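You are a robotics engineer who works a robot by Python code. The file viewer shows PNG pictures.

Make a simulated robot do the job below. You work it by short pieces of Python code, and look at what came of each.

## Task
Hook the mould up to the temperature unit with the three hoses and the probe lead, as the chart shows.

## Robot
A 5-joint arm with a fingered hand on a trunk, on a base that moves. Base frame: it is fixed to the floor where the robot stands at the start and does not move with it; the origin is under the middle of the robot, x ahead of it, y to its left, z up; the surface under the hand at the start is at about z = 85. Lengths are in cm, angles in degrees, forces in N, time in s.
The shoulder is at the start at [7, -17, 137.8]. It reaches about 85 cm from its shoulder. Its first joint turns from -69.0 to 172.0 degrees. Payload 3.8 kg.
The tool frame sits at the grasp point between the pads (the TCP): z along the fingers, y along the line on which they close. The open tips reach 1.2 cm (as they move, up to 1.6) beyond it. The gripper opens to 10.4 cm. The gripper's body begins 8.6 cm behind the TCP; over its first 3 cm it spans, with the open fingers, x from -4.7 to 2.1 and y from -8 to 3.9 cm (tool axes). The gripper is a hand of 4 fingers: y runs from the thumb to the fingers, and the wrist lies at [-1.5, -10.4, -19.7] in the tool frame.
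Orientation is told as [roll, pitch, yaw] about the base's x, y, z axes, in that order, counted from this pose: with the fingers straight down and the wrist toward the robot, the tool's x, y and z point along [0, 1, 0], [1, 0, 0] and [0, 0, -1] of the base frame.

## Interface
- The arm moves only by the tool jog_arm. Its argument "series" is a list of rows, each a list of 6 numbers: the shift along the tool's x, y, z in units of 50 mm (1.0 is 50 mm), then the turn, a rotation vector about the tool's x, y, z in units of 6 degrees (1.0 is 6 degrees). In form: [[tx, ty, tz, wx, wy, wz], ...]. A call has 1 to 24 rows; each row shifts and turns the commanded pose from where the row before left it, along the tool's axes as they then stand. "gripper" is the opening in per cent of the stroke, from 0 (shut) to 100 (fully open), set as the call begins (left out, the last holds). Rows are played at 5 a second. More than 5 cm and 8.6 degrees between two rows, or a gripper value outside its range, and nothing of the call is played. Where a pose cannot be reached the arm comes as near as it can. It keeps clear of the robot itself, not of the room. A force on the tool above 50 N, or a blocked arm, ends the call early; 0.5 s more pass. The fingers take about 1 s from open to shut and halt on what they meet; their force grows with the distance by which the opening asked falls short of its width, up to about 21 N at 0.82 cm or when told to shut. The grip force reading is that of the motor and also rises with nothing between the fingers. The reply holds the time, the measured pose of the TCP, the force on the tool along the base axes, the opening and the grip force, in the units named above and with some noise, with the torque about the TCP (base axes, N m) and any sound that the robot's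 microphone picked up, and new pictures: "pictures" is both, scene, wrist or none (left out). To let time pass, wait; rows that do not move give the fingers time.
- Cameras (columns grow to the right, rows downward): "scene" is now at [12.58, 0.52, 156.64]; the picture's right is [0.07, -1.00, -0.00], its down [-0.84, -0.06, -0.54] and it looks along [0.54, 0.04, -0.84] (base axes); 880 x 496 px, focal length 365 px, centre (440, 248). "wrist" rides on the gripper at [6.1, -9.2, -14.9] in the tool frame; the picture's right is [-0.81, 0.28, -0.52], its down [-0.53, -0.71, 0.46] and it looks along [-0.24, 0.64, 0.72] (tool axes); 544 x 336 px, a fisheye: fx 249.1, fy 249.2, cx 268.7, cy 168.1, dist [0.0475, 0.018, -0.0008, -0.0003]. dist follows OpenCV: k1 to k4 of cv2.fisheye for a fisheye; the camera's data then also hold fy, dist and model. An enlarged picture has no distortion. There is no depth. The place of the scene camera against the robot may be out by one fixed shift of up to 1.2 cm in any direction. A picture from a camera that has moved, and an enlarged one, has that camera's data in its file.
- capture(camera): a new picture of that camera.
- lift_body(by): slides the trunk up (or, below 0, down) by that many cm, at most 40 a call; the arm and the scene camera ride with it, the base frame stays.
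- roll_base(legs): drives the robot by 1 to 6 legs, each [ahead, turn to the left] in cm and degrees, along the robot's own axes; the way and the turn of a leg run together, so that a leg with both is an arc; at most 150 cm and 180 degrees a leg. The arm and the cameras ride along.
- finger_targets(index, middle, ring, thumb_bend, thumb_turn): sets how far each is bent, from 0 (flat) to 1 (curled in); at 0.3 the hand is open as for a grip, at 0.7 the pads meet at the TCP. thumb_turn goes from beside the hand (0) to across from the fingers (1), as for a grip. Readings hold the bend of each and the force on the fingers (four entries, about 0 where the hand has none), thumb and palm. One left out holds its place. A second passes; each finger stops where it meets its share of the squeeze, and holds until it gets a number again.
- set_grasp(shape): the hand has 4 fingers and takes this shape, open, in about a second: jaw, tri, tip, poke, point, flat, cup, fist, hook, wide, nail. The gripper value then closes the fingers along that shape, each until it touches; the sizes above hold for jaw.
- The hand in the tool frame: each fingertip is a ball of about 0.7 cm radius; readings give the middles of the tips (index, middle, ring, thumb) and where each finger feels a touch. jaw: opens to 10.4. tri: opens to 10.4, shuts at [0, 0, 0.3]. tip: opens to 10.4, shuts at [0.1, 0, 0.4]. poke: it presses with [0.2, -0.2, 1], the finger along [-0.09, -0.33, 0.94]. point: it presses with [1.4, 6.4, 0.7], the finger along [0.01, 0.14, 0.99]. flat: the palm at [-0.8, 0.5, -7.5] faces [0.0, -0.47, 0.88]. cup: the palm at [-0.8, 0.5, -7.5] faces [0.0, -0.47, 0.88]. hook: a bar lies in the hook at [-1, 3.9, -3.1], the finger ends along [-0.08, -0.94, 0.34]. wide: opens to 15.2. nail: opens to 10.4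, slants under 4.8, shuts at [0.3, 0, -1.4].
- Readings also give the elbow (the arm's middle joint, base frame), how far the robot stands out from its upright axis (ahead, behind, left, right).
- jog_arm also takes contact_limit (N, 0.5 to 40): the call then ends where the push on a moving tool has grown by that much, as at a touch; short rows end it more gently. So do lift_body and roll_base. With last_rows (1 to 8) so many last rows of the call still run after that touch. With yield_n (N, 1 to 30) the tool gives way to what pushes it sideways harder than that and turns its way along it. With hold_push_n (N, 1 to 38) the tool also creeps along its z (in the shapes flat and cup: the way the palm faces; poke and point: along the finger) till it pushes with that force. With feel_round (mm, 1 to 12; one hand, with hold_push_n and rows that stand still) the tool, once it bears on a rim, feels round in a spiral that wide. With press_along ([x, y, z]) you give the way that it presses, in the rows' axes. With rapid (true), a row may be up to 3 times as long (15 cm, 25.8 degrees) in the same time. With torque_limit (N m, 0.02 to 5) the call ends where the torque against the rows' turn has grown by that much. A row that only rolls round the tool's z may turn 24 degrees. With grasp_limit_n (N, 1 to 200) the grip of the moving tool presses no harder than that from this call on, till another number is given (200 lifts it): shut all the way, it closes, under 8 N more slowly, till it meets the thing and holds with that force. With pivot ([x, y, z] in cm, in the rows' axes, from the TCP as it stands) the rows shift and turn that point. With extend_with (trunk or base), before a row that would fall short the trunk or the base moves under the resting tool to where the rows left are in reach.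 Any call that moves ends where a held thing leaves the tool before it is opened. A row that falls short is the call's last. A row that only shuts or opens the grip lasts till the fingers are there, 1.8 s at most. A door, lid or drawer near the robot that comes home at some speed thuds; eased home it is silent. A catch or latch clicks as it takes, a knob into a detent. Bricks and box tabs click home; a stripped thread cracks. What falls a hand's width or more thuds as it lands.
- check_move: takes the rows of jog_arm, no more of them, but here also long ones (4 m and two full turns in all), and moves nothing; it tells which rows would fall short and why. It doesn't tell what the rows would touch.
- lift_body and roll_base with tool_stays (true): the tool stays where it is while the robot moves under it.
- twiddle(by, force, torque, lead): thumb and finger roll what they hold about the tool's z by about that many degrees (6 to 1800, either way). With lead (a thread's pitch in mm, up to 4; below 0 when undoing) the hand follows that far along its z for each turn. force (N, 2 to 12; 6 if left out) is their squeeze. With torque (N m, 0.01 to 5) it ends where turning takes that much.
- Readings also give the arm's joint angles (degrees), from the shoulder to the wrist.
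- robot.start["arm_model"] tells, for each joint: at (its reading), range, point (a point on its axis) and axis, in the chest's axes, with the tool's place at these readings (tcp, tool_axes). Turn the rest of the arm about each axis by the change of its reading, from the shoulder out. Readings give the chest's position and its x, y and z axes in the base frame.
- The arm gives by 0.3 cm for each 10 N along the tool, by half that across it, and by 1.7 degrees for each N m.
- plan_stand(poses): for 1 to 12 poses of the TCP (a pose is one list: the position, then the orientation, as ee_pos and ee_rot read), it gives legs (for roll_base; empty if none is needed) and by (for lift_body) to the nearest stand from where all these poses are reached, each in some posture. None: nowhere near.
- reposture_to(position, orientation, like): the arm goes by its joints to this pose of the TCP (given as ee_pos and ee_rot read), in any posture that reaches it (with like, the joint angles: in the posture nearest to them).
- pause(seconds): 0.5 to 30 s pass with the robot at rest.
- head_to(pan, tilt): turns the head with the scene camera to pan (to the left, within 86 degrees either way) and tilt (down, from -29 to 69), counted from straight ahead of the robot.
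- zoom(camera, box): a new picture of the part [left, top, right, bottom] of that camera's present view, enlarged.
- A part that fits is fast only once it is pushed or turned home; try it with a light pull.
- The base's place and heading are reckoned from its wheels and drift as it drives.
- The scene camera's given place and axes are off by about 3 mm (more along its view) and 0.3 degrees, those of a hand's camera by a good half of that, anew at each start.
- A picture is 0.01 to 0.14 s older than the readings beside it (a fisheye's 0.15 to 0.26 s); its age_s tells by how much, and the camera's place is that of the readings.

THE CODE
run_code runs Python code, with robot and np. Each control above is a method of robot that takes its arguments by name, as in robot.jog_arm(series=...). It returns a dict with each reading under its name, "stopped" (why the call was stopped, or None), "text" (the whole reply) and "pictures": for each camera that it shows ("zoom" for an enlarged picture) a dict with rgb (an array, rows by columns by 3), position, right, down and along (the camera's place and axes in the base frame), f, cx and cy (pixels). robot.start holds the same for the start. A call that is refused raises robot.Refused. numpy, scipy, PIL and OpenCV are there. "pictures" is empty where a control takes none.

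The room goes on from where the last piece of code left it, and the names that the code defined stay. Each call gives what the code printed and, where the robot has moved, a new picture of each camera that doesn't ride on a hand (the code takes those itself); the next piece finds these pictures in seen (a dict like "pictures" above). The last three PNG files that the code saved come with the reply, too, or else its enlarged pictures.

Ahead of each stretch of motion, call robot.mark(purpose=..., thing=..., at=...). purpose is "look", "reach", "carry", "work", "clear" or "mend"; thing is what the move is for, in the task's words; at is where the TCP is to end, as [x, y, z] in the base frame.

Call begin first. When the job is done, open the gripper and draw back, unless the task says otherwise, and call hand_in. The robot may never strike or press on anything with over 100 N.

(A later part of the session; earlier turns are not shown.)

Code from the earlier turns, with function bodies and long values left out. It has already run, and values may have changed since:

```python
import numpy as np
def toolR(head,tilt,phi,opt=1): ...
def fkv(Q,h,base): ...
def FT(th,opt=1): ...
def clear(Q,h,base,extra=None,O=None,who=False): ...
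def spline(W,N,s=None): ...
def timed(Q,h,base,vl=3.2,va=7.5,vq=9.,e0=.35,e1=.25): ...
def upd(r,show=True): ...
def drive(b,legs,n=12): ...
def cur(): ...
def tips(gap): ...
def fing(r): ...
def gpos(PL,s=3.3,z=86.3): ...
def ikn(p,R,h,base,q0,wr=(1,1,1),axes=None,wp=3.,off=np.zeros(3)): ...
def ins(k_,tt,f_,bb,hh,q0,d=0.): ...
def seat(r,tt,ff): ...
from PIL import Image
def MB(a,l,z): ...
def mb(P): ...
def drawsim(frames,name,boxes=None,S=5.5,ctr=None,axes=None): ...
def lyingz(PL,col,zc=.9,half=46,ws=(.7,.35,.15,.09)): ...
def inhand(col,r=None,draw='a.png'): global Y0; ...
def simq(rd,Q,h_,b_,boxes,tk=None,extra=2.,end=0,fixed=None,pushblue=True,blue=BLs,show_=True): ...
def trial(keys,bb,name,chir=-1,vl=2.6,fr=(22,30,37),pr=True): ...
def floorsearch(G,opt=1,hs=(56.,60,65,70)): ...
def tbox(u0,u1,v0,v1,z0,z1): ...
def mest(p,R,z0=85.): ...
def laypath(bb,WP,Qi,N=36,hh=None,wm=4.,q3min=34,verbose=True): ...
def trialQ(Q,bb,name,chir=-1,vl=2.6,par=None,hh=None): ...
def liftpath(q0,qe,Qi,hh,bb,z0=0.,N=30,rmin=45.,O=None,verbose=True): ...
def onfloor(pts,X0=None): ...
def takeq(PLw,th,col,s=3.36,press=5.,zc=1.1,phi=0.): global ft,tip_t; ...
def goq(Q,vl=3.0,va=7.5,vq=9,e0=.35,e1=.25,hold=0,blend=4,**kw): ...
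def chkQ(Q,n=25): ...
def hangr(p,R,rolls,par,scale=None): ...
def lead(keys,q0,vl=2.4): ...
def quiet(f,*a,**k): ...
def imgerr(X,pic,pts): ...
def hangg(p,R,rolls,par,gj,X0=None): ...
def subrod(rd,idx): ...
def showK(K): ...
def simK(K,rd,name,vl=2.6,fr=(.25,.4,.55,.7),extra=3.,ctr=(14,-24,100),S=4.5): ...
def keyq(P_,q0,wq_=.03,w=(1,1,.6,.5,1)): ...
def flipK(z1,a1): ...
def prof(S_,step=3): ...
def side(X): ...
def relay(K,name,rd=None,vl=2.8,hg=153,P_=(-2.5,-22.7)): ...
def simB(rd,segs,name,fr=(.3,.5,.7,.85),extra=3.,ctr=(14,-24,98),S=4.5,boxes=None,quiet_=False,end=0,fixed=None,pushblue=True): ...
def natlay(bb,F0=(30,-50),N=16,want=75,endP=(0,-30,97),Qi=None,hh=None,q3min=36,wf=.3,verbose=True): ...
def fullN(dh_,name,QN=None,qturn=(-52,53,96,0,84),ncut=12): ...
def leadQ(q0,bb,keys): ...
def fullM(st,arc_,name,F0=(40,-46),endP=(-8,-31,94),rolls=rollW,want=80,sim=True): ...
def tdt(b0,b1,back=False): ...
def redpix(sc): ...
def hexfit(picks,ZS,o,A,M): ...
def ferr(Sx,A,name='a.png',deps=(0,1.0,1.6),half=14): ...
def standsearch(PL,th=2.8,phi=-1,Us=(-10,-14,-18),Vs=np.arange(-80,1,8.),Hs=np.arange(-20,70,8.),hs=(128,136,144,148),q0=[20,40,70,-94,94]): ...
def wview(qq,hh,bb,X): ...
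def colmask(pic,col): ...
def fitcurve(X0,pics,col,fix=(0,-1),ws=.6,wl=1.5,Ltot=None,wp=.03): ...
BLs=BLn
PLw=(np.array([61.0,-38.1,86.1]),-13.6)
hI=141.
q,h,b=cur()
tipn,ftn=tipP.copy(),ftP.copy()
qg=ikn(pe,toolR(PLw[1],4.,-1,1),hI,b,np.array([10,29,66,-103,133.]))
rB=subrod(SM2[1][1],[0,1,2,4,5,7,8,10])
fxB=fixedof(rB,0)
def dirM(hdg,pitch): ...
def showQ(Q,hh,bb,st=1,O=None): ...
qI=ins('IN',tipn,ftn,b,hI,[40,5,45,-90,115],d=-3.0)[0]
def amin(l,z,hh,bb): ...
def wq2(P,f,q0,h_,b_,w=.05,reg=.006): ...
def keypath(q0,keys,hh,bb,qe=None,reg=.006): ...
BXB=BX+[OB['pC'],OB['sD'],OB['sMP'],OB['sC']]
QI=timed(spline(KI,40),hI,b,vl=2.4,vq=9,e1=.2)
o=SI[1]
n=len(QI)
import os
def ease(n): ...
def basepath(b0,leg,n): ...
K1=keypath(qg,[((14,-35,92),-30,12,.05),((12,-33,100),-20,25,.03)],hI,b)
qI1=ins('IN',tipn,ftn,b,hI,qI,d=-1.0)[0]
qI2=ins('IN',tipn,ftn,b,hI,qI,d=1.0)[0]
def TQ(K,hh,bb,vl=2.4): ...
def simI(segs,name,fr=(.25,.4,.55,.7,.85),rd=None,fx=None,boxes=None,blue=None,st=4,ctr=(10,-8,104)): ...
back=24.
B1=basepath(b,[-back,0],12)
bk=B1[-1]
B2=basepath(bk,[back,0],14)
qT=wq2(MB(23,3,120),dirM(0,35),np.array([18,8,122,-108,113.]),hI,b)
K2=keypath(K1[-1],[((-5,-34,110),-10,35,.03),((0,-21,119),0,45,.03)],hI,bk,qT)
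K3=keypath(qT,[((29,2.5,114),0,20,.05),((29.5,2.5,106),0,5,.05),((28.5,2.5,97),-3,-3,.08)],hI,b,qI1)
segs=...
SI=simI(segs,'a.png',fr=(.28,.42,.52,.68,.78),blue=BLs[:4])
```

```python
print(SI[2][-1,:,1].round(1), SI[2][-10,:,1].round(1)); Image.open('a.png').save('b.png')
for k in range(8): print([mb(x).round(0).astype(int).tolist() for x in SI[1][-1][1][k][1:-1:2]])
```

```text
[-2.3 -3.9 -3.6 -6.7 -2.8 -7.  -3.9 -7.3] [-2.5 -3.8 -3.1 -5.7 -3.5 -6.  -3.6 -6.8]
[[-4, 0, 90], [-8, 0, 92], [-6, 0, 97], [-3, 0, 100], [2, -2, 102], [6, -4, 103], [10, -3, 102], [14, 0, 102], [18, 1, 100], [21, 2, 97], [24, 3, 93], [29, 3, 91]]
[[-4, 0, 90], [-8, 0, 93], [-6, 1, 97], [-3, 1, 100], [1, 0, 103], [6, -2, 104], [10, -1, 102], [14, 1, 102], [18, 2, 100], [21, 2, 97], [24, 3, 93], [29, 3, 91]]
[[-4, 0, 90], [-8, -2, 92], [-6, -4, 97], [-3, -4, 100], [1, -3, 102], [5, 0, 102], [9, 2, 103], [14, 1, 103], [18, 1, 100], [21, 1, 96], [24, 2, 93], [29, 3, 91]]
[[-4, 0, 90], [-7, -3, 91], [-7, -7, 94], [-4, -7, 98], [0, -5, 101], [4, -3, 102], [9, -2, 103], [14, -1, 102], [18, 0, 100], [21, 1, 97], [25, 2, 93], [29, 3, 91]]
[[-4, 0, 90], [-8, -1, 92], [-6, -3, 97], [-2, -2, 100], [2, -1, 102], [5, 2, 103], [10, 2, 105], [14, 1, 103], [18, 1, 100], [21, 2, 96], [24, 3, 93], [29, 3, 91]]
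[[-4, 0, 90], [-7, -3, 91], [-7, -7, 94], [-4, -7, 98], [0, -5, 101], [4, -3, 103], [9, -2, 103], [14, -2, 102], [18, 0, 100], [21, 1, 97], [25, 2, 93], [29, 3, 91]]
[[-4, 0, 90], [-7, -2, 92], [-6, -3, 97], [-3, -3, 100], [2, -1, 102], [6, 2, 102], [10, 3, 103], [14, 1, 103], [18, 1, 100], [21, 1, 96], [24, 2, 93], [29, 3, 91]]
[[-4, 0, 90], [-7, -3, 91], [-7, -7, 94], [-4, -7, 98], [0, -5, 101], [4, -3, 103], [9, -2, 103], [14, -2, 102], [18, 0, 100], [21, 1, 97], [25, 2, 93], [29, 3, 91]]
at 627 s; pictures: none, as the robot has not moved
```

View /workdir/runs/start0/a.png

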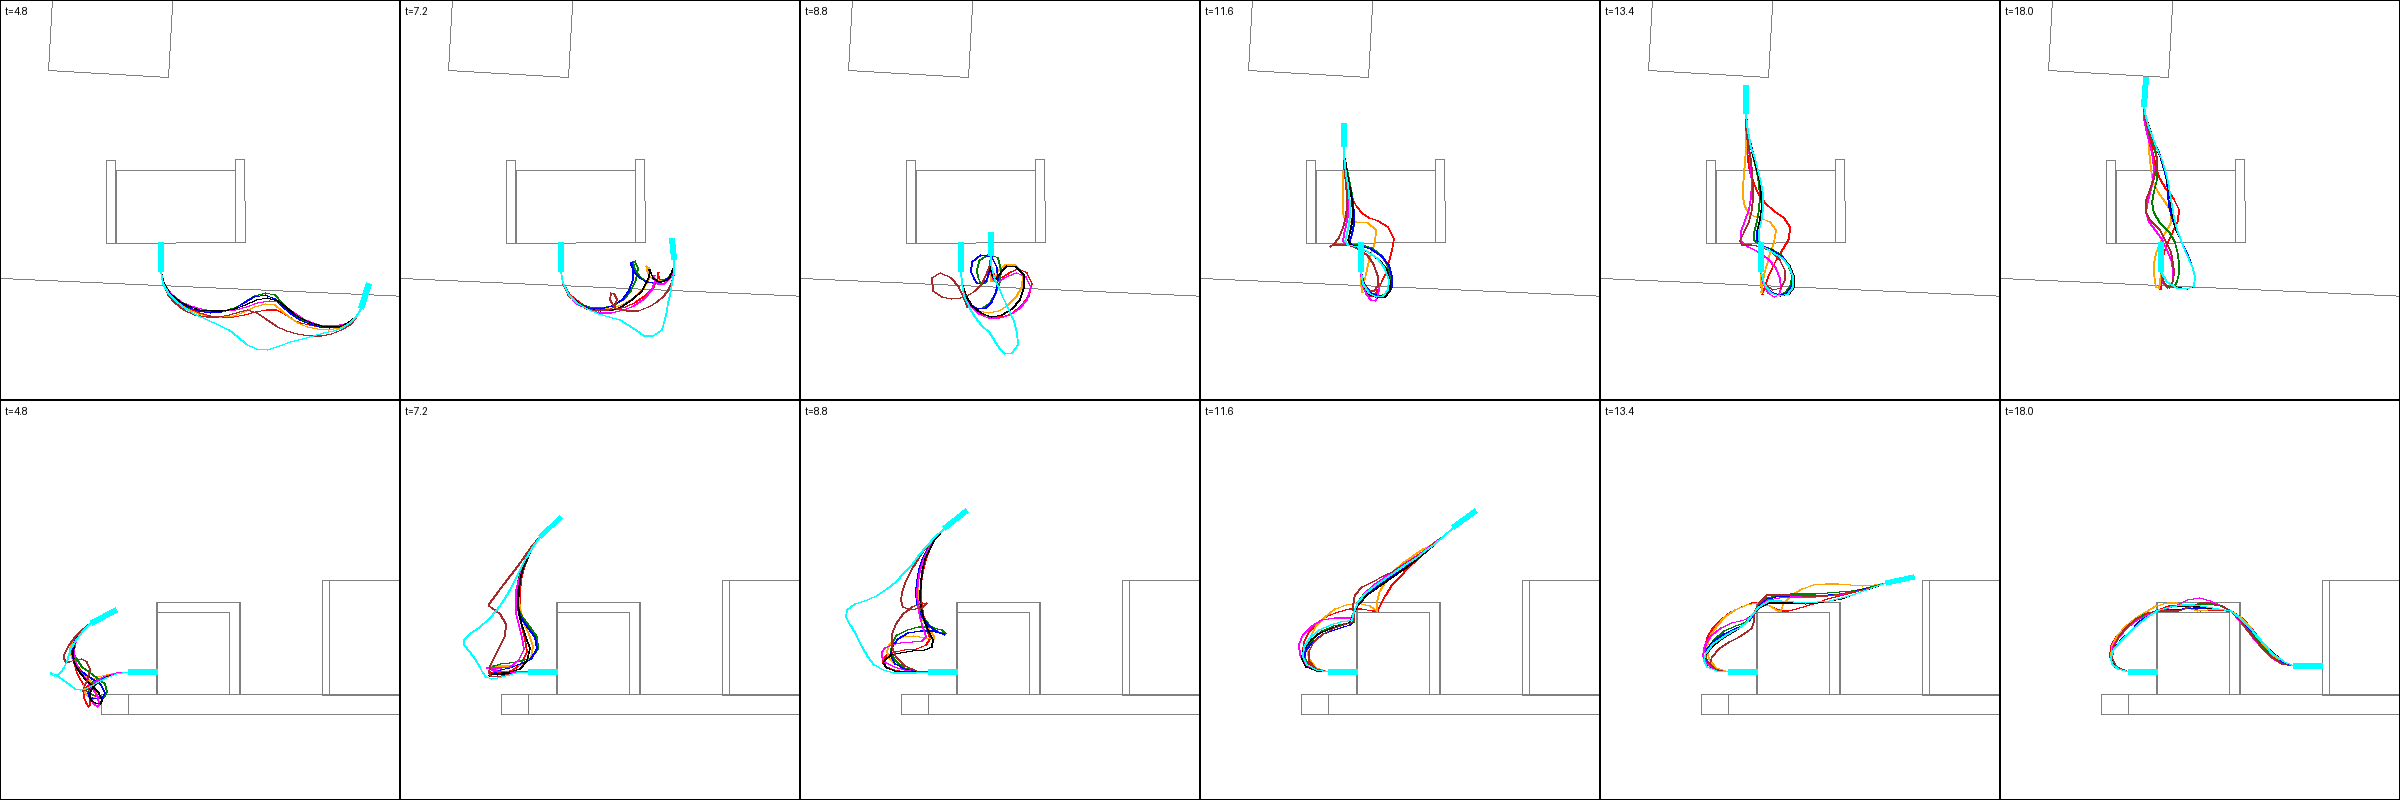

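```python
def planI(back,PT_,K2keys,K3keys,turn=0.,hh=hI):
    B1=basepath(b,[-back,turn],12); bk=B1[-1]; B2=B1[::-1]
    qT=wq2(MB(*PT_),dirM(0,38),np.array([24,0,122,-108,113.]),hh,b)
    K2=keypath(K1[-1],K2keys,hh,bk,qT); showQ(K2,hh,bk)
    K3=keypath(qT,K3keys,hh,b,qI1); showQ(K3,hh,b)
    return [(TQ(K1,hh,b),hh,b),(K1[-1],hh,B1),(TQ(K2,hh,bk),hh,bk),(qT,hh,B2),(TQ(K3,hh,b),hh,b),(np.array([qI1]*4),hh,b),(np.linspace(qI1,qI2,5),hh,b)],K2,K3
segs,K2,K3=planI(24,(23,13,120),[((-5,-34,110),-10,35,.03),((0,-21,121),0,45,.03),((1,-7,123),0,45,.03)],[((30,8,116),-5,22,.05),((32,5,112.5),-3,15,.05),((29,3,105),0,3,.05),((28.5,2.7,97),-3,-3,.08)])
SI=simI(segs,'a.png',fr=(.42,.52,.62,.7,.8),blue=BLs[:10],st=5)
print(SI[2][-1,:,1].round(1), SI[2][-10,:,1].round(1))
for k in range(8): print([mb(x).round(0).astype(int).tolist() for x in SI[1][-1][1][k][1:-1:2]])
```

```text
[ -18   41  125 -108  151] [-10.3 -41.8 100. ] hdgM -19 pitch 26 phi 11 {}
[  -8   40  136 -108  141] [ -4.9 -34.  109.9] hdgM -9 pitch 36 phi 20 {}
[  16   23  137 -108  107] [  0.7 -20.9 120.7] hdgM 16 pitch 45 phi 21 {}
[  23    1  131 -104  108] [  1.  -7. 123.] hdgM 0 pitch 45 phi 53 {}
[ 25 -13 117 -95 105] [  0.7   4.2 120. ] hdgM 0 pitch 38 phi 65 {}
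[ 25 -13 117 -95 105] [ 23.  13. 120.] hdgM 0 pitch 38 phi 65 {}
[  37   -3   98 -105  118] [ 30.   8. 116.] hdgM -5 pitch 22 phi 53 {}
[  41    0   87 -107  116] [ 32.    5.  112.5] hdgM -3 pitch 15 phi 45 {}
[  36    1   82 -108  113] [ 29.   3. 105.] hdgM 0 pitch 7 phi 40 {'unit': 2.4, 'gauge': 1.2}
[  39    1   62 -101  116] [28.5  2.7 97. ] hdgM -3 pitch -3 phi 36 {}
[ 38   1  52 -87 117] [29.2  2.8 91. ] hdgM -3 pitch 0 phi 38 {'unit': -0.0, 'sIN': 1.0, 'blue3': 0.9}
t0.6 [ 15. -36.  88.] pitch 0.5..1.2 yaw -1.9..0.2 pull 0.2
t1.6 [ 13. -34.  97.] pitch 0.6..1.7 yaw -0.8..0.3 pull 0.3
t2.6 [ 12. -33. 100.] pitch 0.7..1.7 yaw -0.4..0.4 pull 0.3
t3.6 [ -1. -38. 100.] pitch 0.8..2.0 yaw -0.3..1.0 pull 0.3
t4.6 [-10. -42. 100.] pitch 1.2..2.2 yaw 0.7..2.1 pull 0.4
t5.6 [ -7. -37. 105.] pitch 1.3..2.3 yaw 0.2..2.1 pull 0.4
t6.6 [ -3. -31. 114.] pitch 1.6..2.2 yaw 0.1..0.9 pull 0.4
t7.6 [  1. -22. 120.] pitch 1.3..2.2 yaw -0.3..0.7 pull 0.4
t8.6 [  1. -10. 123.] pitch 0.2..1.7 yaw -1.5..-0.1 pull 0.4
t9.6 [  1.   1. 121.] pitch -0.1..1.3 yaw -1.8..-0.4 pull 0.4
t10.6 [  1.   4. 120.] pitch -0.4..1.7 yaw -1.9..-1.0 pull 0.4
t11.6 [ 13.   9. 120.] pitch -0.7..1.5 yaw -1.7..-0.4 pull 1.1
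t12.6 [ 23.  13. 120.] pitch -1.4..0.8 yaw -1.6..0.2 pull 1.7
t13.6 [ 28.   9. 116.] pitch -1.4..1.8 yaw -1.6..0.1 pull 1.2
t14.6 [ 31.   4. 109.] pitch -0.6..2.5 yaw -1.0..2.0 pull 1.3
t15.6 [27.  2. 98.] pitch -2.8..1.9 yaw -0.1..5.5 pull 1.4
t16.6 [29.  3. 91.] pitch -4.3..-0.6 yaw 0.4..5.8 pull 1.6
t17.6 [29.  3. 91.] pitch -4.2..-2.2 yaw 0.5..5.2 pull 1.5
t18.6 [31.  3. 91.] pitch -4.3..-2.3 yaw 0.6..5.3 pull 1.7
[-2.7 -3.6 -3.2 -2.7 -3.8 -2.9 -3.3 -2.6] [-2.9 -3.5 -3.3 -2.6 -3.8 -2.8 -2.9 -2.2]
[[-4, 0, 90], [-8, 0, 92], [-7, 0, 97], [-3, 0, 100], [1, -1, 102], [6, -3, 103], [10, -2, 102], [14, 1, 102], [18, 2, 100], [21, 2, 97], [24, 3, 93], [29, 3, 91]]
[[-4, 0, 90], [-8, 0, 93], [-6, 1, 97], [-3, 2, 100], [1, 1, 103], [6, -2, 104], [10, 0, 102], [14, 2, 102], [18, 2, 100], [21, 2, 97], [24, 3, 93], [29, 3, 91]]
[[-4, 0, 90], [-8, 0, 93], [-7, 0, 97], [-3, 0, 101], [1, -1, 103], [6, -2, 102], [9, 1, 102], [14, 2, 103], [18, 2, 100], [21, 2, 96], [24, 2, 93], [29, 3, 91]]
[[-4, 0, 90], [-7, -1, 92], [-6, -2, 97], [-3, -2, 100], [2, 0, 102], [5, 3, 102], [10, 4, 103], [14, 3, 103], [18, 2, 100], [21, 2, 96], [24, 3, 93], [29, 3, 91]]
[[-4, 0, 90], [-7, 2, 93], [-5, 6, 95], [-2, 9, 98], [2, 11, 100], [6, 12, 102], [10, 10, 104], [14, 8, 103], [18, 6, 100], [21, 5, 97], [24, 4, 93], [29, 3, 91]]
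[[-4, 0, 90], [-6, 2, 93], [-5, 6, 95], [-2, 9, 98], [2, 11, 100], [6, 12, 102], [10, 10, 104], [14, 8, 103], [18, 6, 100], [21, 5, 97], [25, 4, 93], [29, 3, 91]]
[[-4, 0, 90], [-7, -1, 93], [-6, -2, 97], [-2, -2, 101], [2, 0, 102], [6, 3, 102], [10, 4, 104], [14, 2, 103], [18, 1, 100], [21, 2, 96], [24, 3, 93], [29, 3, 91]]
[[-4, 0, 90], [-7, 3, 92], [-5, 7, 95], [-2, 9, 97], [2, 11, 100], [6, 12, 103], [10, 10, 104], [14, 8, 103], [18, 6, 100], [21, 5, 97], [25, 4, 93], [29, 3, 91]]
at 627 s; pictures: none, as the robot has not moved
```

```python
segs,K2,K3=planI(22,(23,7.5,121),[((-4,-34,110),-10,35,.03),((1,-21,121),0,45,.03),((2,-9,123),0,45,.03)],[((29,6.5,116.5),-5,24,.05),((32,5,112.5),-3,15,.05),((29.5,3.5,105),0,3,.05),((28.5,3,97),-3,-3,.08)])
SI=simI(segs,'b.png',fr=(.42,.52,.62,.7,.8),blue=BLs[:10],st=5)
print(SI[2][-1,:,1].round(1), SI[2][-10,:,1].round(1))
for k in range(8): print([mb(x).round(0).astype(int).tolist() for x in SI[1][-1][1][k][1:-1:2]])
Image.open('b.png').resize((1800,600)).save('a.png')
```

```text
[ -18   41  125 -108  151] [ -8.5 -41.1 100. ] hdgM -19 pitch 26 phi 11 {}
[ -10   42  137 -108  141] [ -3.6 -34.1 109.7] hdgM -7 pitch 36 phi 17 {}
[  15   25  138 -108   98] [  2.1 -20.8 120.5] hdgM 28 pitch 42 phi 11 {}
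[  22    4  134 -107  109] [  2.  -9. 123.] hdgM 0 pitch 45 phi 49 {}
[  25   -7  123 -103  107] [  2.5  -0.6 121. ] hdgM 0 pitch 38 phi 59 {}
[  25   -7  123 -103  107] [ 23.    7.5 121. ] hdgM 0 pitch 38 phi 59 {}
[  34   -2  103 -106  117] [ 29.    6.5 116.5] hdgM -5 pitch 24 phi 53 {}
[  41    0   87 -107  116] [ 32.    5.  112.5] hdgM -3 pitch 15 phi 45 {}
[  38    1   78 -108  114] [ 29.5   3.5 105. ] hdgM 0 pitch 5 phi 40 {'unit': 1.9, 'gauge': 0.7}
[  39    1   62 -101  117] [28.5  3.  97. ] hdgM -3 pitch -3 phi 37 {}
[ 38   1  52 -87 117] [29.2  2.8 91. ] hdgM -3 pitch 0 phi 38 {'unit': -0.0, 'sIN': 1.0, 'blue3': 0.9}
t0.6 [ 15. -36.  88.] pitch 0.5..1.2 yaw -1.9..0.2 pull 0.2
t1.6 [ 13. -34.  97.] pitch 0.6..1.7 yaw -0.8..0.3 pull 0.3
t2.6 [ 12. -33. 100.] pitch 0.7..1.7 yaw -0.4..0.4 pull 0.3
t3.6 [  0. -38. 100.] pitch 0.8..1.9 yaw -0.3..0.9 pull 0.3
t4.6 [ -8. -41. 100.] pitch 1.2..2.3 yaw 0.4..2.3 pull 0.5
t5.6 [ -5. -37. 106.] pitch 1.1..2.2 yaw 0.2..1.9 pull 0.4
t6.6 [ -2. -31. 115.] pitch 1.6..2.3 yaw 0.1..1.2 pull 0.4
t7.6 [  2. -22. 120.] pitch 1.5..2.3 yaw 0.0..1.3 pull 0.4
t8.6 [  2. -10. 123.] pitch 0.2..1.8 yaw -1.5..0.1 pull 0.4
t9.6 [  3.  -1. 121.] pitch -0.0..1.6 yaw -1.8..-0.3 pull 0.3
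t10.6 [  6.   1. 121.] pitch -0.3..1.6 yaw -2.0..-0.9 pull 0.4
t11.6 [ 19.   6. 121.] pitch -2.0..1.4 yaw -2.5..-0.4 pull 1.0
t12.6 [ 24.   7. 120.] pitch -2.7..-0.2 yaw -1.9..-0.4 pull 0.8
t13.6 [ 32.   5. 114.] pitch -3.3..1.1 yaw -2.4..-0.4 pull 1.3
t14.6 [ 29.   3. 103.] pitch -1.3..0.4 yaw -0.9..0.2 pull 0.3
t15.6 [29.  3. 93.] pitch -5.1..-1.2 yaw -0.3..2.9 pull 1.1
t16.6 [29.  3. 91.] pitch -5.4..-1.5 yaw 0.3..3.2 pull 1.1
t17.6 [31.  3. 91.] pitch -5.4..-1.6 yaw 0.3..3.3 pull 1.2
t18.6 [31.  3. 91.] pitch -5.4..-2.1 yaw 0.5..2.8 pull 1.2
[-3.5 -4.5 -4.4 -3.8 -5.4 -2.3 -3.5 -2.1] [-3.6 -4.  -3.9 -3.2 -4.4 -2.3 -2.9 -1.6]
[[-4, 0, 90], [-7, -1, 93], [-7, -2, 97], [-4, -3, 101], [0, -3, 103], [5, -4, 102], [9, -2, 102], [14, 0, 102], [18, 1, 100], [21, 2, 97], [24, 2, 93], [29, 3, 91]]
[[-4, 0, 90], [-7, -1, 93], [-7, -2, 97], [-4, -3, 101], [1, -3, 103], [5, -4, 102], [9, -1, 102], [14, 0, 103], [18, 1, 100], [21, 2, 97], [24, 2, 93], [29, 3, 91]]
[[-4, 0, 90], [-7, -1, 93], [-7, -2, 97], [-4, -3, 101], [1, -4, 103], [5, -3, 102], [9, 0, 102], [14, 0, 103], [18, 0, 100], [21, 1, 96], [24, 2, 93], [29, 3, 91]]
[[-4, 0, 90], [-7, -1, 93], [-7, -3, 97], [-4, -4, 101], [1, -3, 102], [5, -1, 102], [9, 1, 103], [14, 0, 103], [18, 0, 100], [21, 1, 96], [24, 2, 93], [29, 3, 91]]
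[[-4, 0, 90], [-8, -2, 93], [-7, -3, 97], [-4, -4, 101], [0, -3, 102], [5, -1, 102], [9, 1, 103], [14, 0, 103], [18, 1, 100], [21, 2, 97], [24, 3, 93], [29, 3, 91]]
[[-4, 0, 90], [-8, -1, 92], [-6, -3, 97], [-3, -3, 100], [1, -1, 102], [5, 2, 103], [10, 2, 104], [14, 1, 103], [18, 1, 100], [21, 2, 96], [24, 3, 93], [29, 3, 91]]
[[-4, 0, 90], [-7, -1, 93], [-6, -2, 97], [-2, -2, 101], [2, 0, 102], [6, 3, 102], [10, 4, 104], [14, 2, 103], [18, 1, 100], [21, 1, 96], [24, 2, 93], [29, 3, 91]]
[[-4, 0, 90], [-8, 2, 92], [-6, 4, 96], [-3, 5, 99], [1, 6, 102], [5, 8, 103], [10, 8, 102], [14, 5, 102], [18, 5, 100], [21, 4, 97], [25, 4, 93], [29, 3, 91]]
at 627 s; pictures: a.png
```

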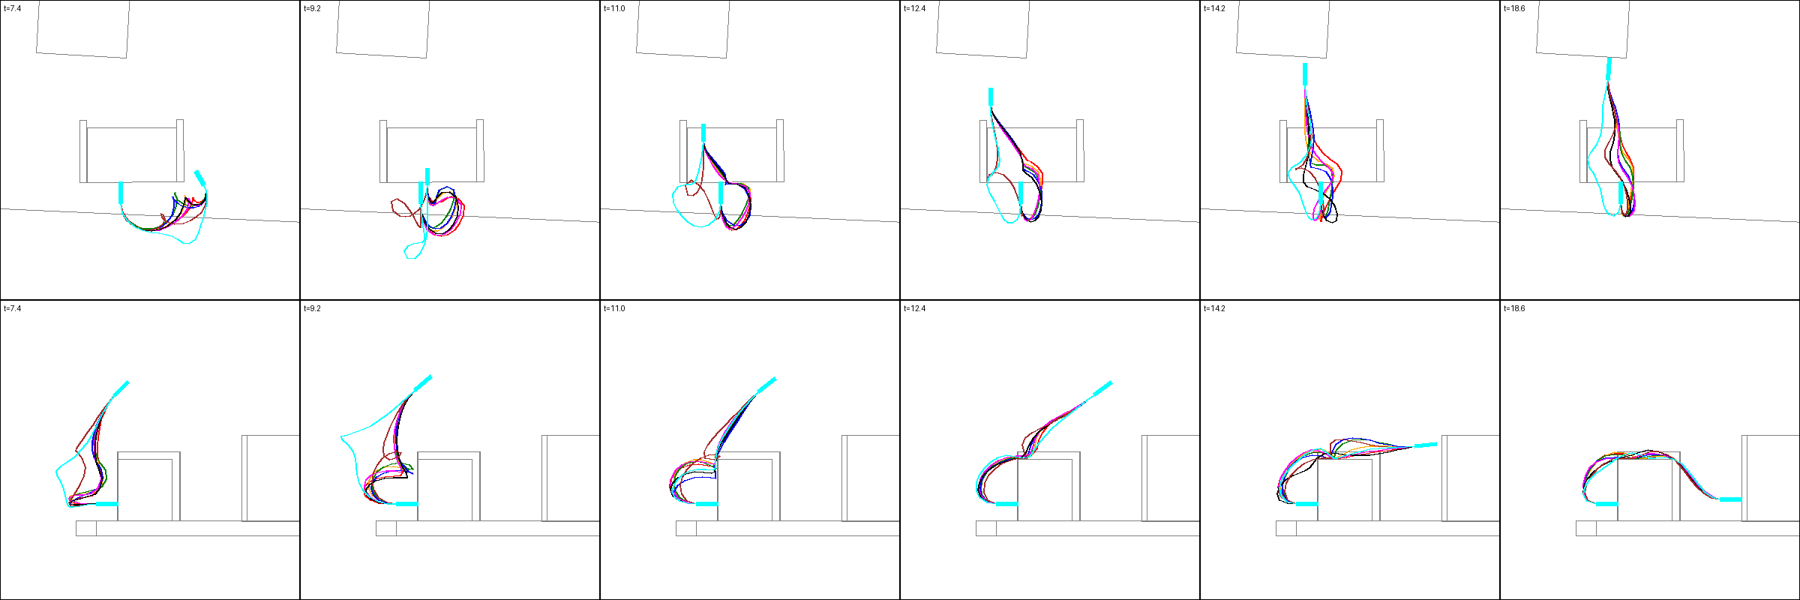

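```python
q,h,b=cur(); pe=gpos(PLw,3.36,86.1)
robot.mark(purpose='reach',thing='red hose',at=[float(x) for x in pe])
r=upd(robot.lift_body(by=float(hI-h))); q,h,b=cur()
qa=ikn(pe+[0,0,3.2],toolR(PLw[1],3.5,-1,1),h,b,qg,wr=(.3,.3,.3)); qm=(q+qa)/2
Qa=spline([q,qm,qa],15); print([mb(fkv(x,h,b)[0]).round(0).tolist() for x in Qa[::3]],qa.round(0),clear(Qa,h,b,tips(3),who=True))
r=goq(Qa,vl=2.8,vq=10,hold=2)
PLr=lyingz((np.r_[PLw[0][:2],85.9],PLw[1]),'red',zc=85.9); print(PLr,PLw)
```

```text
t 627.9 stop None pos [45.42, -36.4, 99.62] rot [26.5, 4.8, -76.7] F [-0.7, -0.2, 0.7] gap 3.14 gf 0.1 q [ -40.    46.8  136.8 -109.6  164.2] base [ -0.27 -26.75  50.5 ] h 141.08
[[1.0, -36.0, 100.0], [5.0, -39.0, 97.0], [8.0, -40.0, 94.0], [11.0, -40.0, 92.0], [14.0, -38.0, 90.0]] [   9.   30.   76. -113.  136.] {'table': (3.0, (14, 17)), 'plateR': (5.5, (14, 0))}
t 631.2 stop None pos [58.39, -29.69, 89.12] rot [5.0, -1.2, -96.3] F [0.1, -0.1, -0.3] gap 3.14 gf 0.0 q [   9.    29.7   76.3 -112.9  136.4] base [ -0.25 -26.74  50.5 ] h 141.09
    ['mean force: [-0.24, -0.23, 0.0]', "joints allow a turn about the tool's z of: [0.0, 0.0]"]
  edges {'sil': 40, 'band': 37, 'tip': 5} med res 0.005 cm sd depth 0.061
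plug [ 60.96 -38.19  85.68] -14.1 0.002 cam-fk [-0.   -0.05 -0.09] in tool [3.01 0.05 3.64]
(array([ 60.96, -38.15,  85.77]), np.float64(-14.10160281820343)) (array([ 61. , -38.1,  86.1]), -13.6)
at 631 s; pictures: scene, a.png
```

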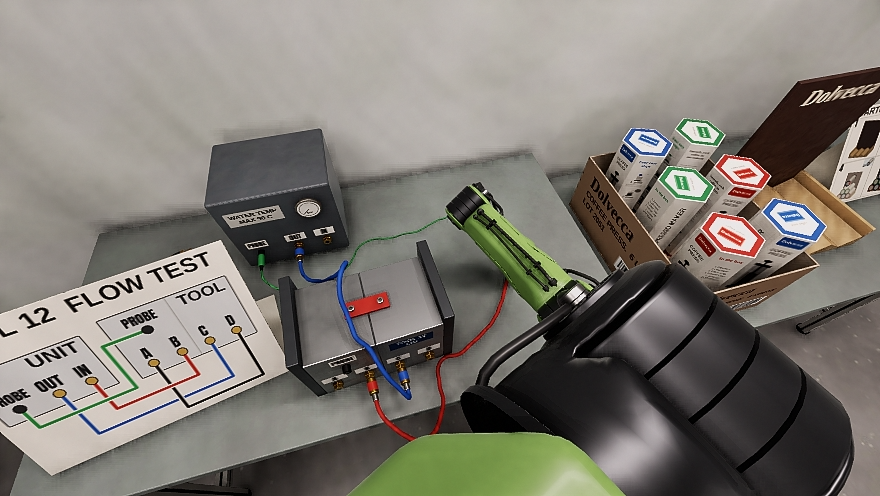

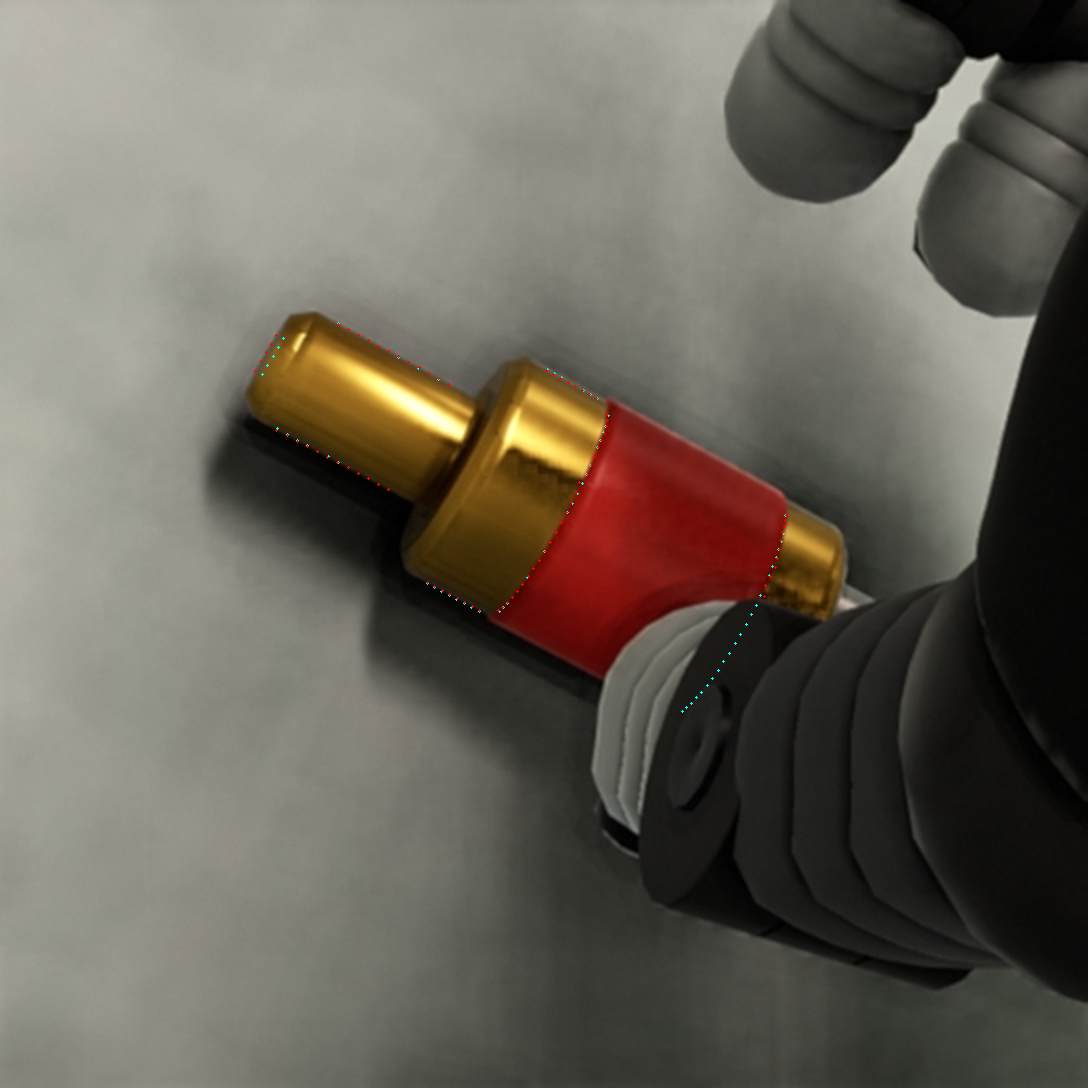

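```python
PLw=(np.r_[PLr[0][:2],85.9],PLr[1])
dn=takeq(PLw,3.6,'red',s=3.36,press=3,zc=86.05,phi=-1)
```

```text
qg [  11.   28.   68. -108.  137.] [-14.2  -0.1  -0.8] z0 3.068406452924762
t 633.5 stop stopped in row 7: the force on the tool changed by as much as was asked; the commanded pose now lies on the row's line, as far along as the tool got pos [58.29, -29.75, 86.3] rot [3.3, -0.9, -98.0] F [-0.8, 0.2, 0.6] gap 3.14 gf 0.1 q [  11.4   28.1   67.8 -108.   136.7] base [ -0.29 -26.75  50.5 ] h 141.09
    ['touch: [-, -, -, [0.32, -2.62, 1.17]]', "joints allow a turn about the tool's z of: [0.0, 0.0]", "stopped in row 7: the force on the tool changed by as much as was asked; the commanded pose now lies on the row's line, as far along as the tool got"]
   tips [[0.81, 2.26, 0.33], [-0.91, 2.3, 0.4], [-2.46, -0.76, -5.54], [0.06, -2.33, 0.35]] ff [0.0, 0.0, 0.0, 0.1, 0.9, 0.0] bend [0.58, 0.58, 0.95, 0.58, 1.0]
t 635.0 stop None pos [58.28, -29.75, 86.33] rot [3.2, -0.9, -98.0] F [-1.4, -0.6, 4.1] gap 2.92 gf 0.1 q [  11.5   28.1   67.6 -108.   136.7] base [ -0.36 -26.74  50.5 ] h 141.08
    ['mean force: [-0.78, -0.63, 3.48]', 'touch: [-, [-1.22, 2.1, 1.16], -, [0.26, -2.7, 1.23]]', "joints allow a turn about the tool's z of: [0.0, 0.0]"]
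   tips [[0.81, 2.26, 0.33], [-0.78, 2.22, 0.39], [-2.46, -0.76, -5.54], [0.06, -2.33, 0.35]] ff [0.1, 1.8, 0.1, 0.0, 2.1, 0.1] bend [0.58, 0.58, 0.95, 0.59, 1.0]
  edges {'sil': 40, 'band': 52, 'tip': 5} med res 0.004 cm sd depth 0.036
plug in tool [ 3.51 -0.24  0.26] [ 2.  -1.7] z 86.1810928534498 att [-12.3   1.2  -0.8]
  seat: tip z minus axis z (index, middle, thumb) [0.17 0.28 0.21] distance [2.43 2.35 2.2 ] s [2.77 4.35 3.38]
at 635 s; pictures: scene, b.png
```

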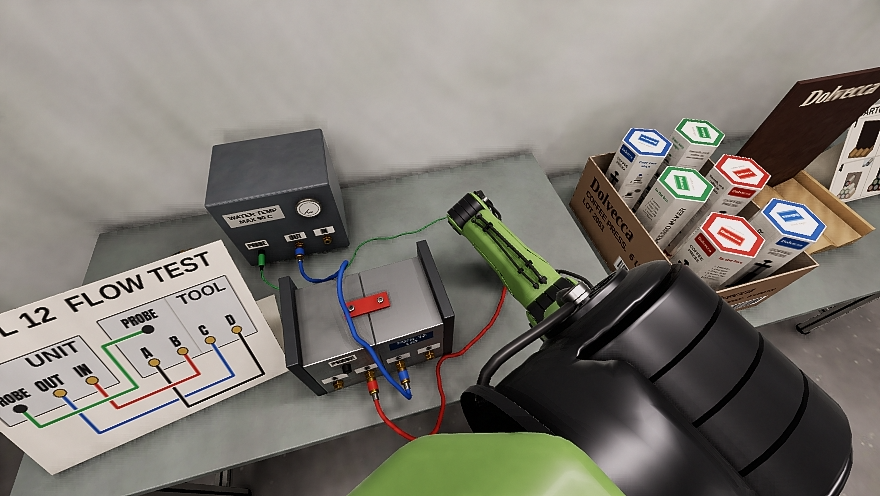

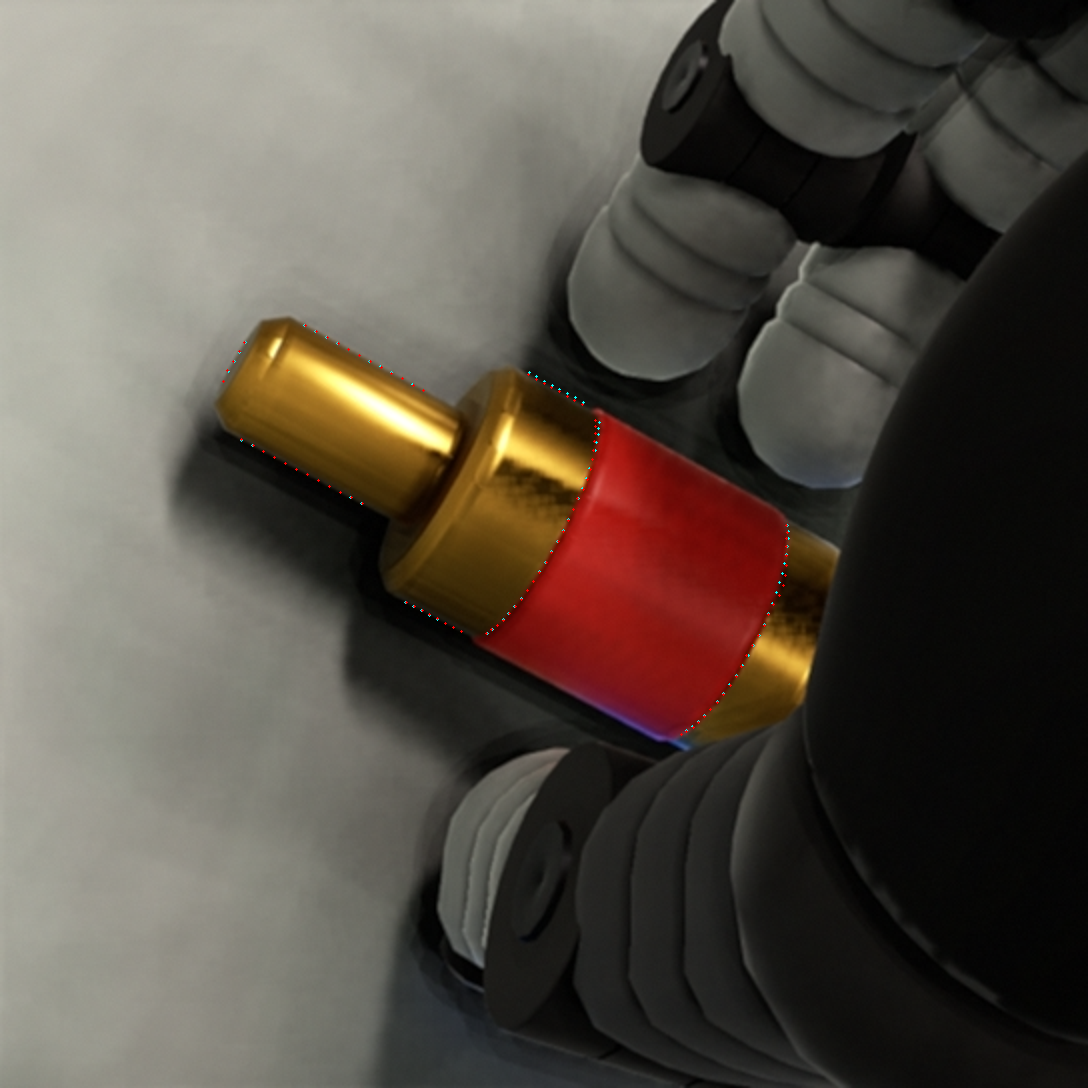

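```python
r=upd(robot.jog_arm(series=[[0]*6]*7,gripper=0,grasp_limit_n=200,hold_push_n=3,press_along=dn)); fing(r)
tip_t,ft=np.array([3.35,-.12,.4]),FT(3.)
tt,ff=inhand('red',r); seat(r,tt,ff)
print(robot.finger_targets.__doc__)
```

```text
t 636.9 stop None pos [58.31, -29.76, 86.28] rot [3.2, -0.9, -98.1] F [-0.2, -0.3, 3.6] gap 1.07 gf 20.9 q [  11.5   28.1   67.5 -107.9  136.7] base [ -0.32 -26.74  50.5 ] h 141.08
    ['mean force: [-0.02, 0.41, 2.9]', 'touch: [[0.8, 0.71, 0.37], [-0.86, 0.92, 0.52], -, [-0.01, -1.08, 0.28]]', "joints allow a turn about the tool's z of: [0.0, 0.0]"]
   tips [[0.78, 1.22, 0.43], [-0.85, 1.28, 0.45], [-2.58, -0.57, -6.28], [0.01, -1.35, 0.37]] ff [10.9, 13.3, 0.0, 0.0, 22.0, 0.0] bend [0.66, 0.66, 1.0, 0.65, 1.0]
  edges {'sil': 40, 'band': 37, 'tip': 5} med res 0.002 cm sd depth 0.023
  in hand [ 3.29 -0.02  0.53] [ 3.3 -0.2] was [ 3.35 -0.12  0.4 ] [3. 0.] {'rp': 0.446, 'rb': 0.9}
   pinch [-0.   -0.01  0.35]
  seat: tip z minus axis z (index, middle, thumb) [0.04 0.15 0.02] distance [1.23 1.29 1.34] s [2.52 4.14 3.28]
None
at 637 s; pictures: scene, a.png
```

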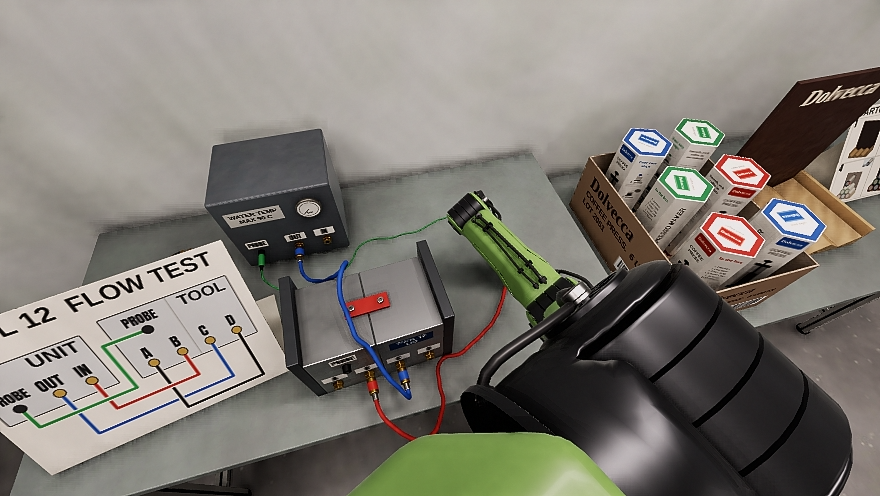

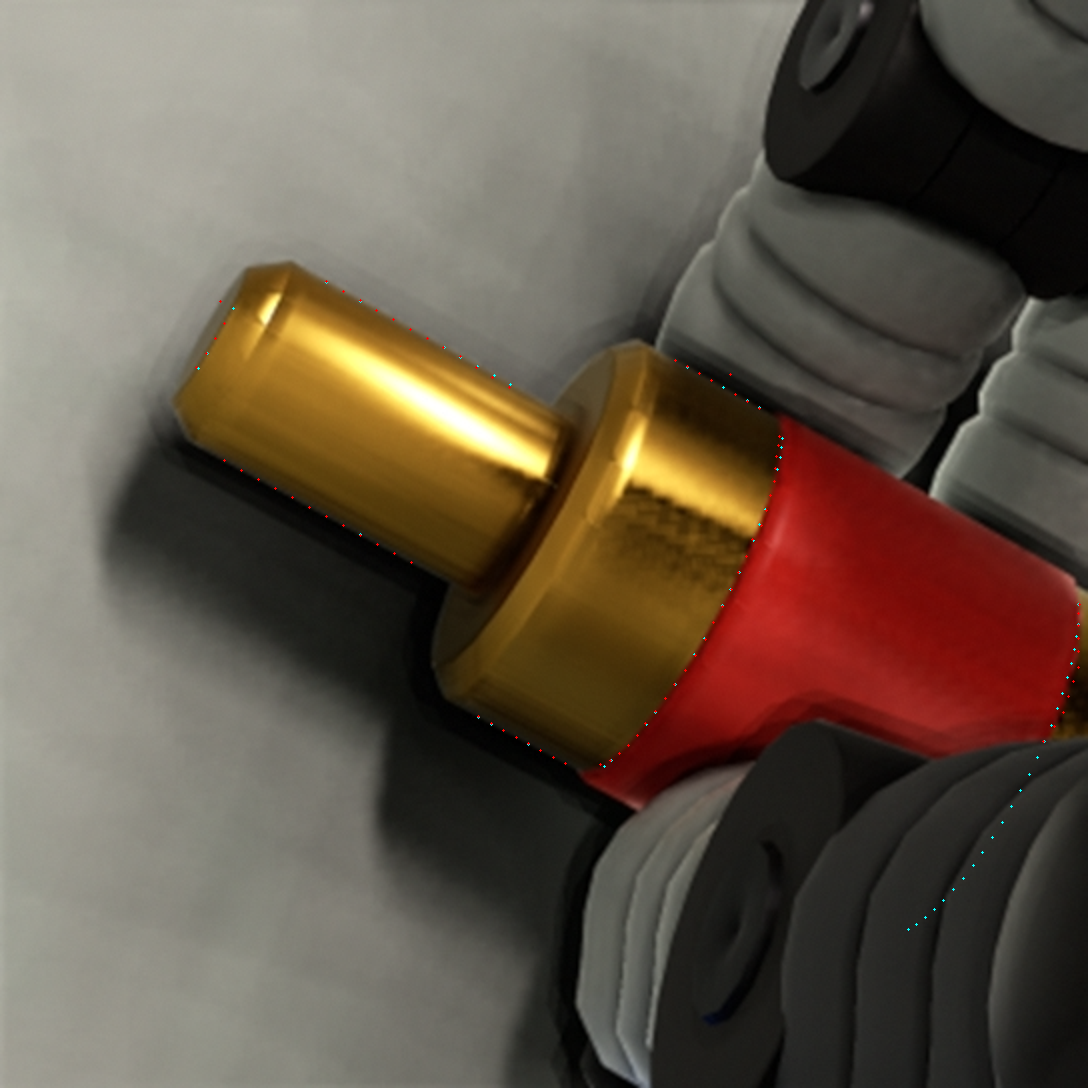

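```python
tip_t,ft=tt.copy(),ff.copy(); tipn,ftn=tt.copy(),ff.copy()
r=upd(robot.finger_targets(ring=.8)); fing(r)
```

```text
t 637.8 stop None pos [58.31, -29.76, 86.28] rot [3.2, -0.9, -98.1] F [0.8, -0.4, 3.4] gap 1.28 gf 22.6 q [  11.6   28.1   67.5 -108.   136.7] base [ -0.45 -26.84  50.5 ] h 141.2
    ['mean force: [0.18, -0.47, 3.11]', 'touch: [[0.81, 0.8, 0.37], [-0.9, 0.9, 0.48], -, [0.12, -1.01, 0.26]]']
   tips [[0.78, 1.22, 0.43], [-0.85, 1.28, 0.45], [-2.52, -0.75, -5.06], [0.01, -1.35, 0.37]] ff [10.9, 12.7, 0.0, 0.1, 22.2, 0.0] bend [0.66, 0.66, 0.93, 0.65, 1.0]
at 638 s; pictures: scene
```

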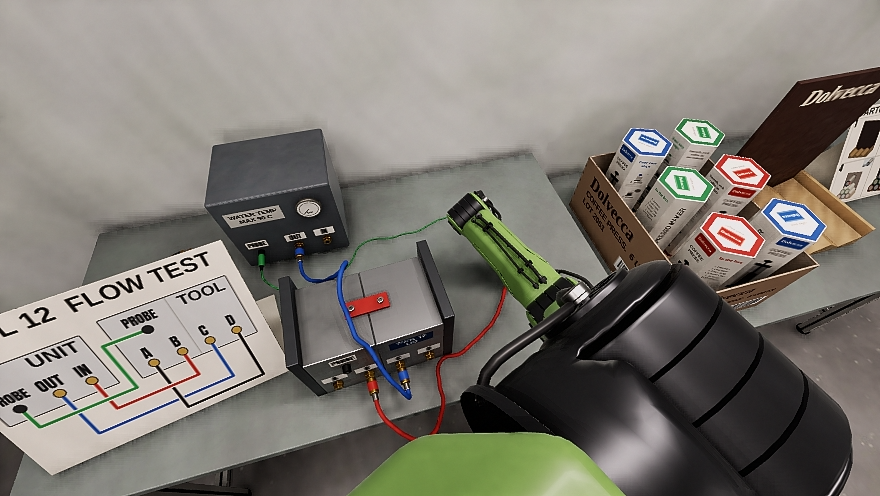

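```python
r=upd(robot.pause(seconds=1)); fing(r); print(r['text'])
```

```text
t 638.8 stop None pos [58.31, -29.76, 86.28] rot [3.2, -0.9, -98.1] F [-0.1, -0.2, 3.0] gap 1.28 gf 23.1 q [  11.6   28.1   67.5 -108.   136.7] base [ -0.45 -26.84  50.5 ] h 141.2
    ['mean force: [0.06, -0.51, 3.08]', 'touch: [[0.81, 0.77, 0.38], [-0.94, 0.88, 0.47], -, [0.1, -1.05, 0.3]]']
   tips [[0.78, 1.22, 0.43], [-0.85, 1.28, 0.45], [-2.46, -0.84, -4.96], [0.01, -1.35, 0.37]] ff [10.8, 12.6, 0.0, 0.0, 22.3, 0.0] bend [0.66, 0.66, 0.92, 0.65, 1.0]
time_s: 638.8
ee_pos: [58.31, -29.76, 86.28]
ee_rot: [3.2, -0.9, -98.1]
force: [-0.1, -0.2, 3.0]
mean force: [0.06, -0.51, 3.08]
torque: [-0.02, 0.06, -0.01]
finger_gap: 1.28
gripper_force: 23.1
shape: fingers
bend: [0.66, 0.66, 0.92, 0.65, 1.0]
finger forces: [10.8, 12.6, 0.0, 0.0, 22.3, 0.0]
fingertips: [[0.78, 1.22, 0.43], [-0.85, 1.28, 0.45], [-2.46, -0.84, -4.96], [0.01, -1.35, 0.37]]
touch: [[0.81, 0.77, 0.38], [-0.94, 0.88, 0.47], -, [0.1, -1.05, 0.3]]
joint angles: [11.6, 28.1, 0.0, 67.5, 0.0, -108.0, 136.7]
elbow: [35.23, -35.5, 112.26]
trunk travel left (down, up): [-86.4, 7.6]
robot x, y, heading: [-0.3, -26.76, 50.6]
stands out: [48.9, 27.2, 30.9, 50.7]
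chest position: [-0.45, -26.84, 141.2]
chest axes: [[0.6361, 0.7716, 0.0002], [-0.7716, 0.6361, 0.0], [-0.0002, -0.0002, 1.0]]
head pan, tilt: [-40.0, 55.0]
at 639 s; pictures: scene
```

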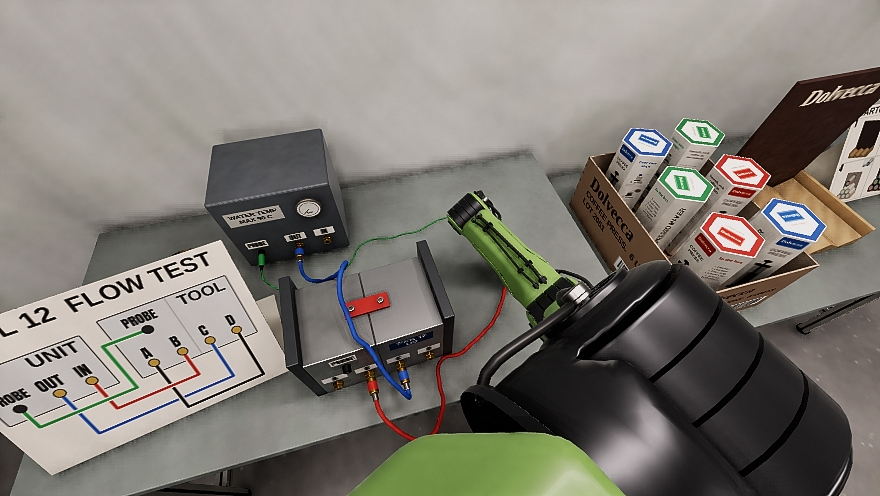

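```python
r=upd(robot.finger_targets(ring=.76)); fing(r)
```

```text
t 639.7 stop None pos [58.31, -29.76, 86.28] rot [3.2, -0.9, -98.1] F [1.0, -0.7, 3.2] gap 1.28 gf 22.6 q [  11.6   28.1   67.5 -108.   136.7] base [ -0.45 -26.84  50.5 ] h 141.2
    ['mean force: [0.14, -0.23, 2.95]', 'touch: [[0.79, 0.8, 0.38], [-0.85, 0.87, 0.51], -, [0.1, -1.03, 0.34]]']
   tips [[0.78, 1.22, 0.43], [-0.85, 1.28, 0.45], [-2.55, -0.86, -3.97], [0.01, -1.35, 0.37]] ff [10.9, 12.7, 0.0, 0.0, 22.2, 0.1] bend [0.66, 0.66, 0.87, 0.65, 1.0]
at 640 s; pictures: scene
```

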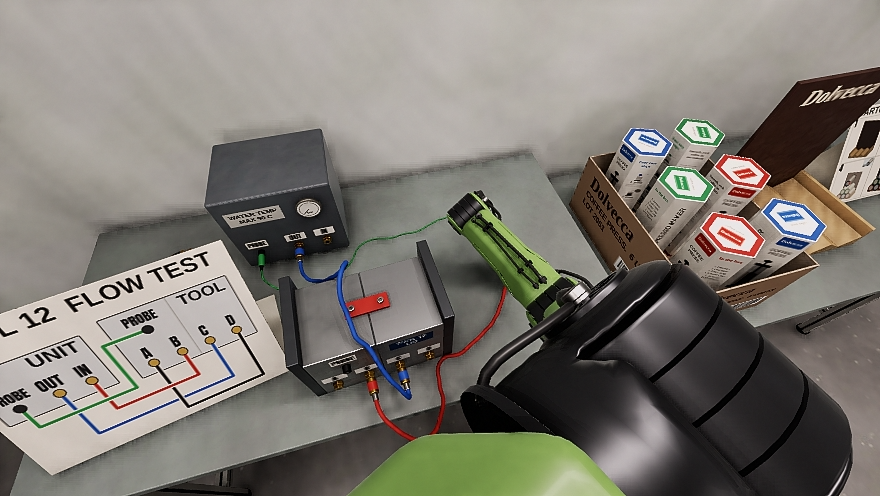

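```python
r=upd(robot.finger_targets(ring=.665)); fing(r)
```

```text
t 640.6 stop None pos [58.31, -29.75, 86.28] rot [3.2, -0.9, -98.1] F [0.4, -0.3, 3.3] gap 1.28 gf 22.9 q [  11.6   28.1   67.5 -108.   136.7] base [ -0.45 -26.84  50.5 ] h 141.2
    ['mean force: [0.21, -0.59, 2.66]', 'touch: [[0.8, 0.81, 0.44], [-0.96, 0.93, 0.54], -, [0.03, -1.12, 0.25]]']
   tips [[0.78, 1.22, 0.43], [-0.85, 1.28, 0.45], [-2.58, -0.17, -2.47], [0.01, -1.35, 0.37]] ff [10.9, 12.6, 0.1, 0.1, 22.1, 0.0] bend [0.66, 0.66, 0.8, 0.65, 1.0]
at 641 s; pictures: scene
```

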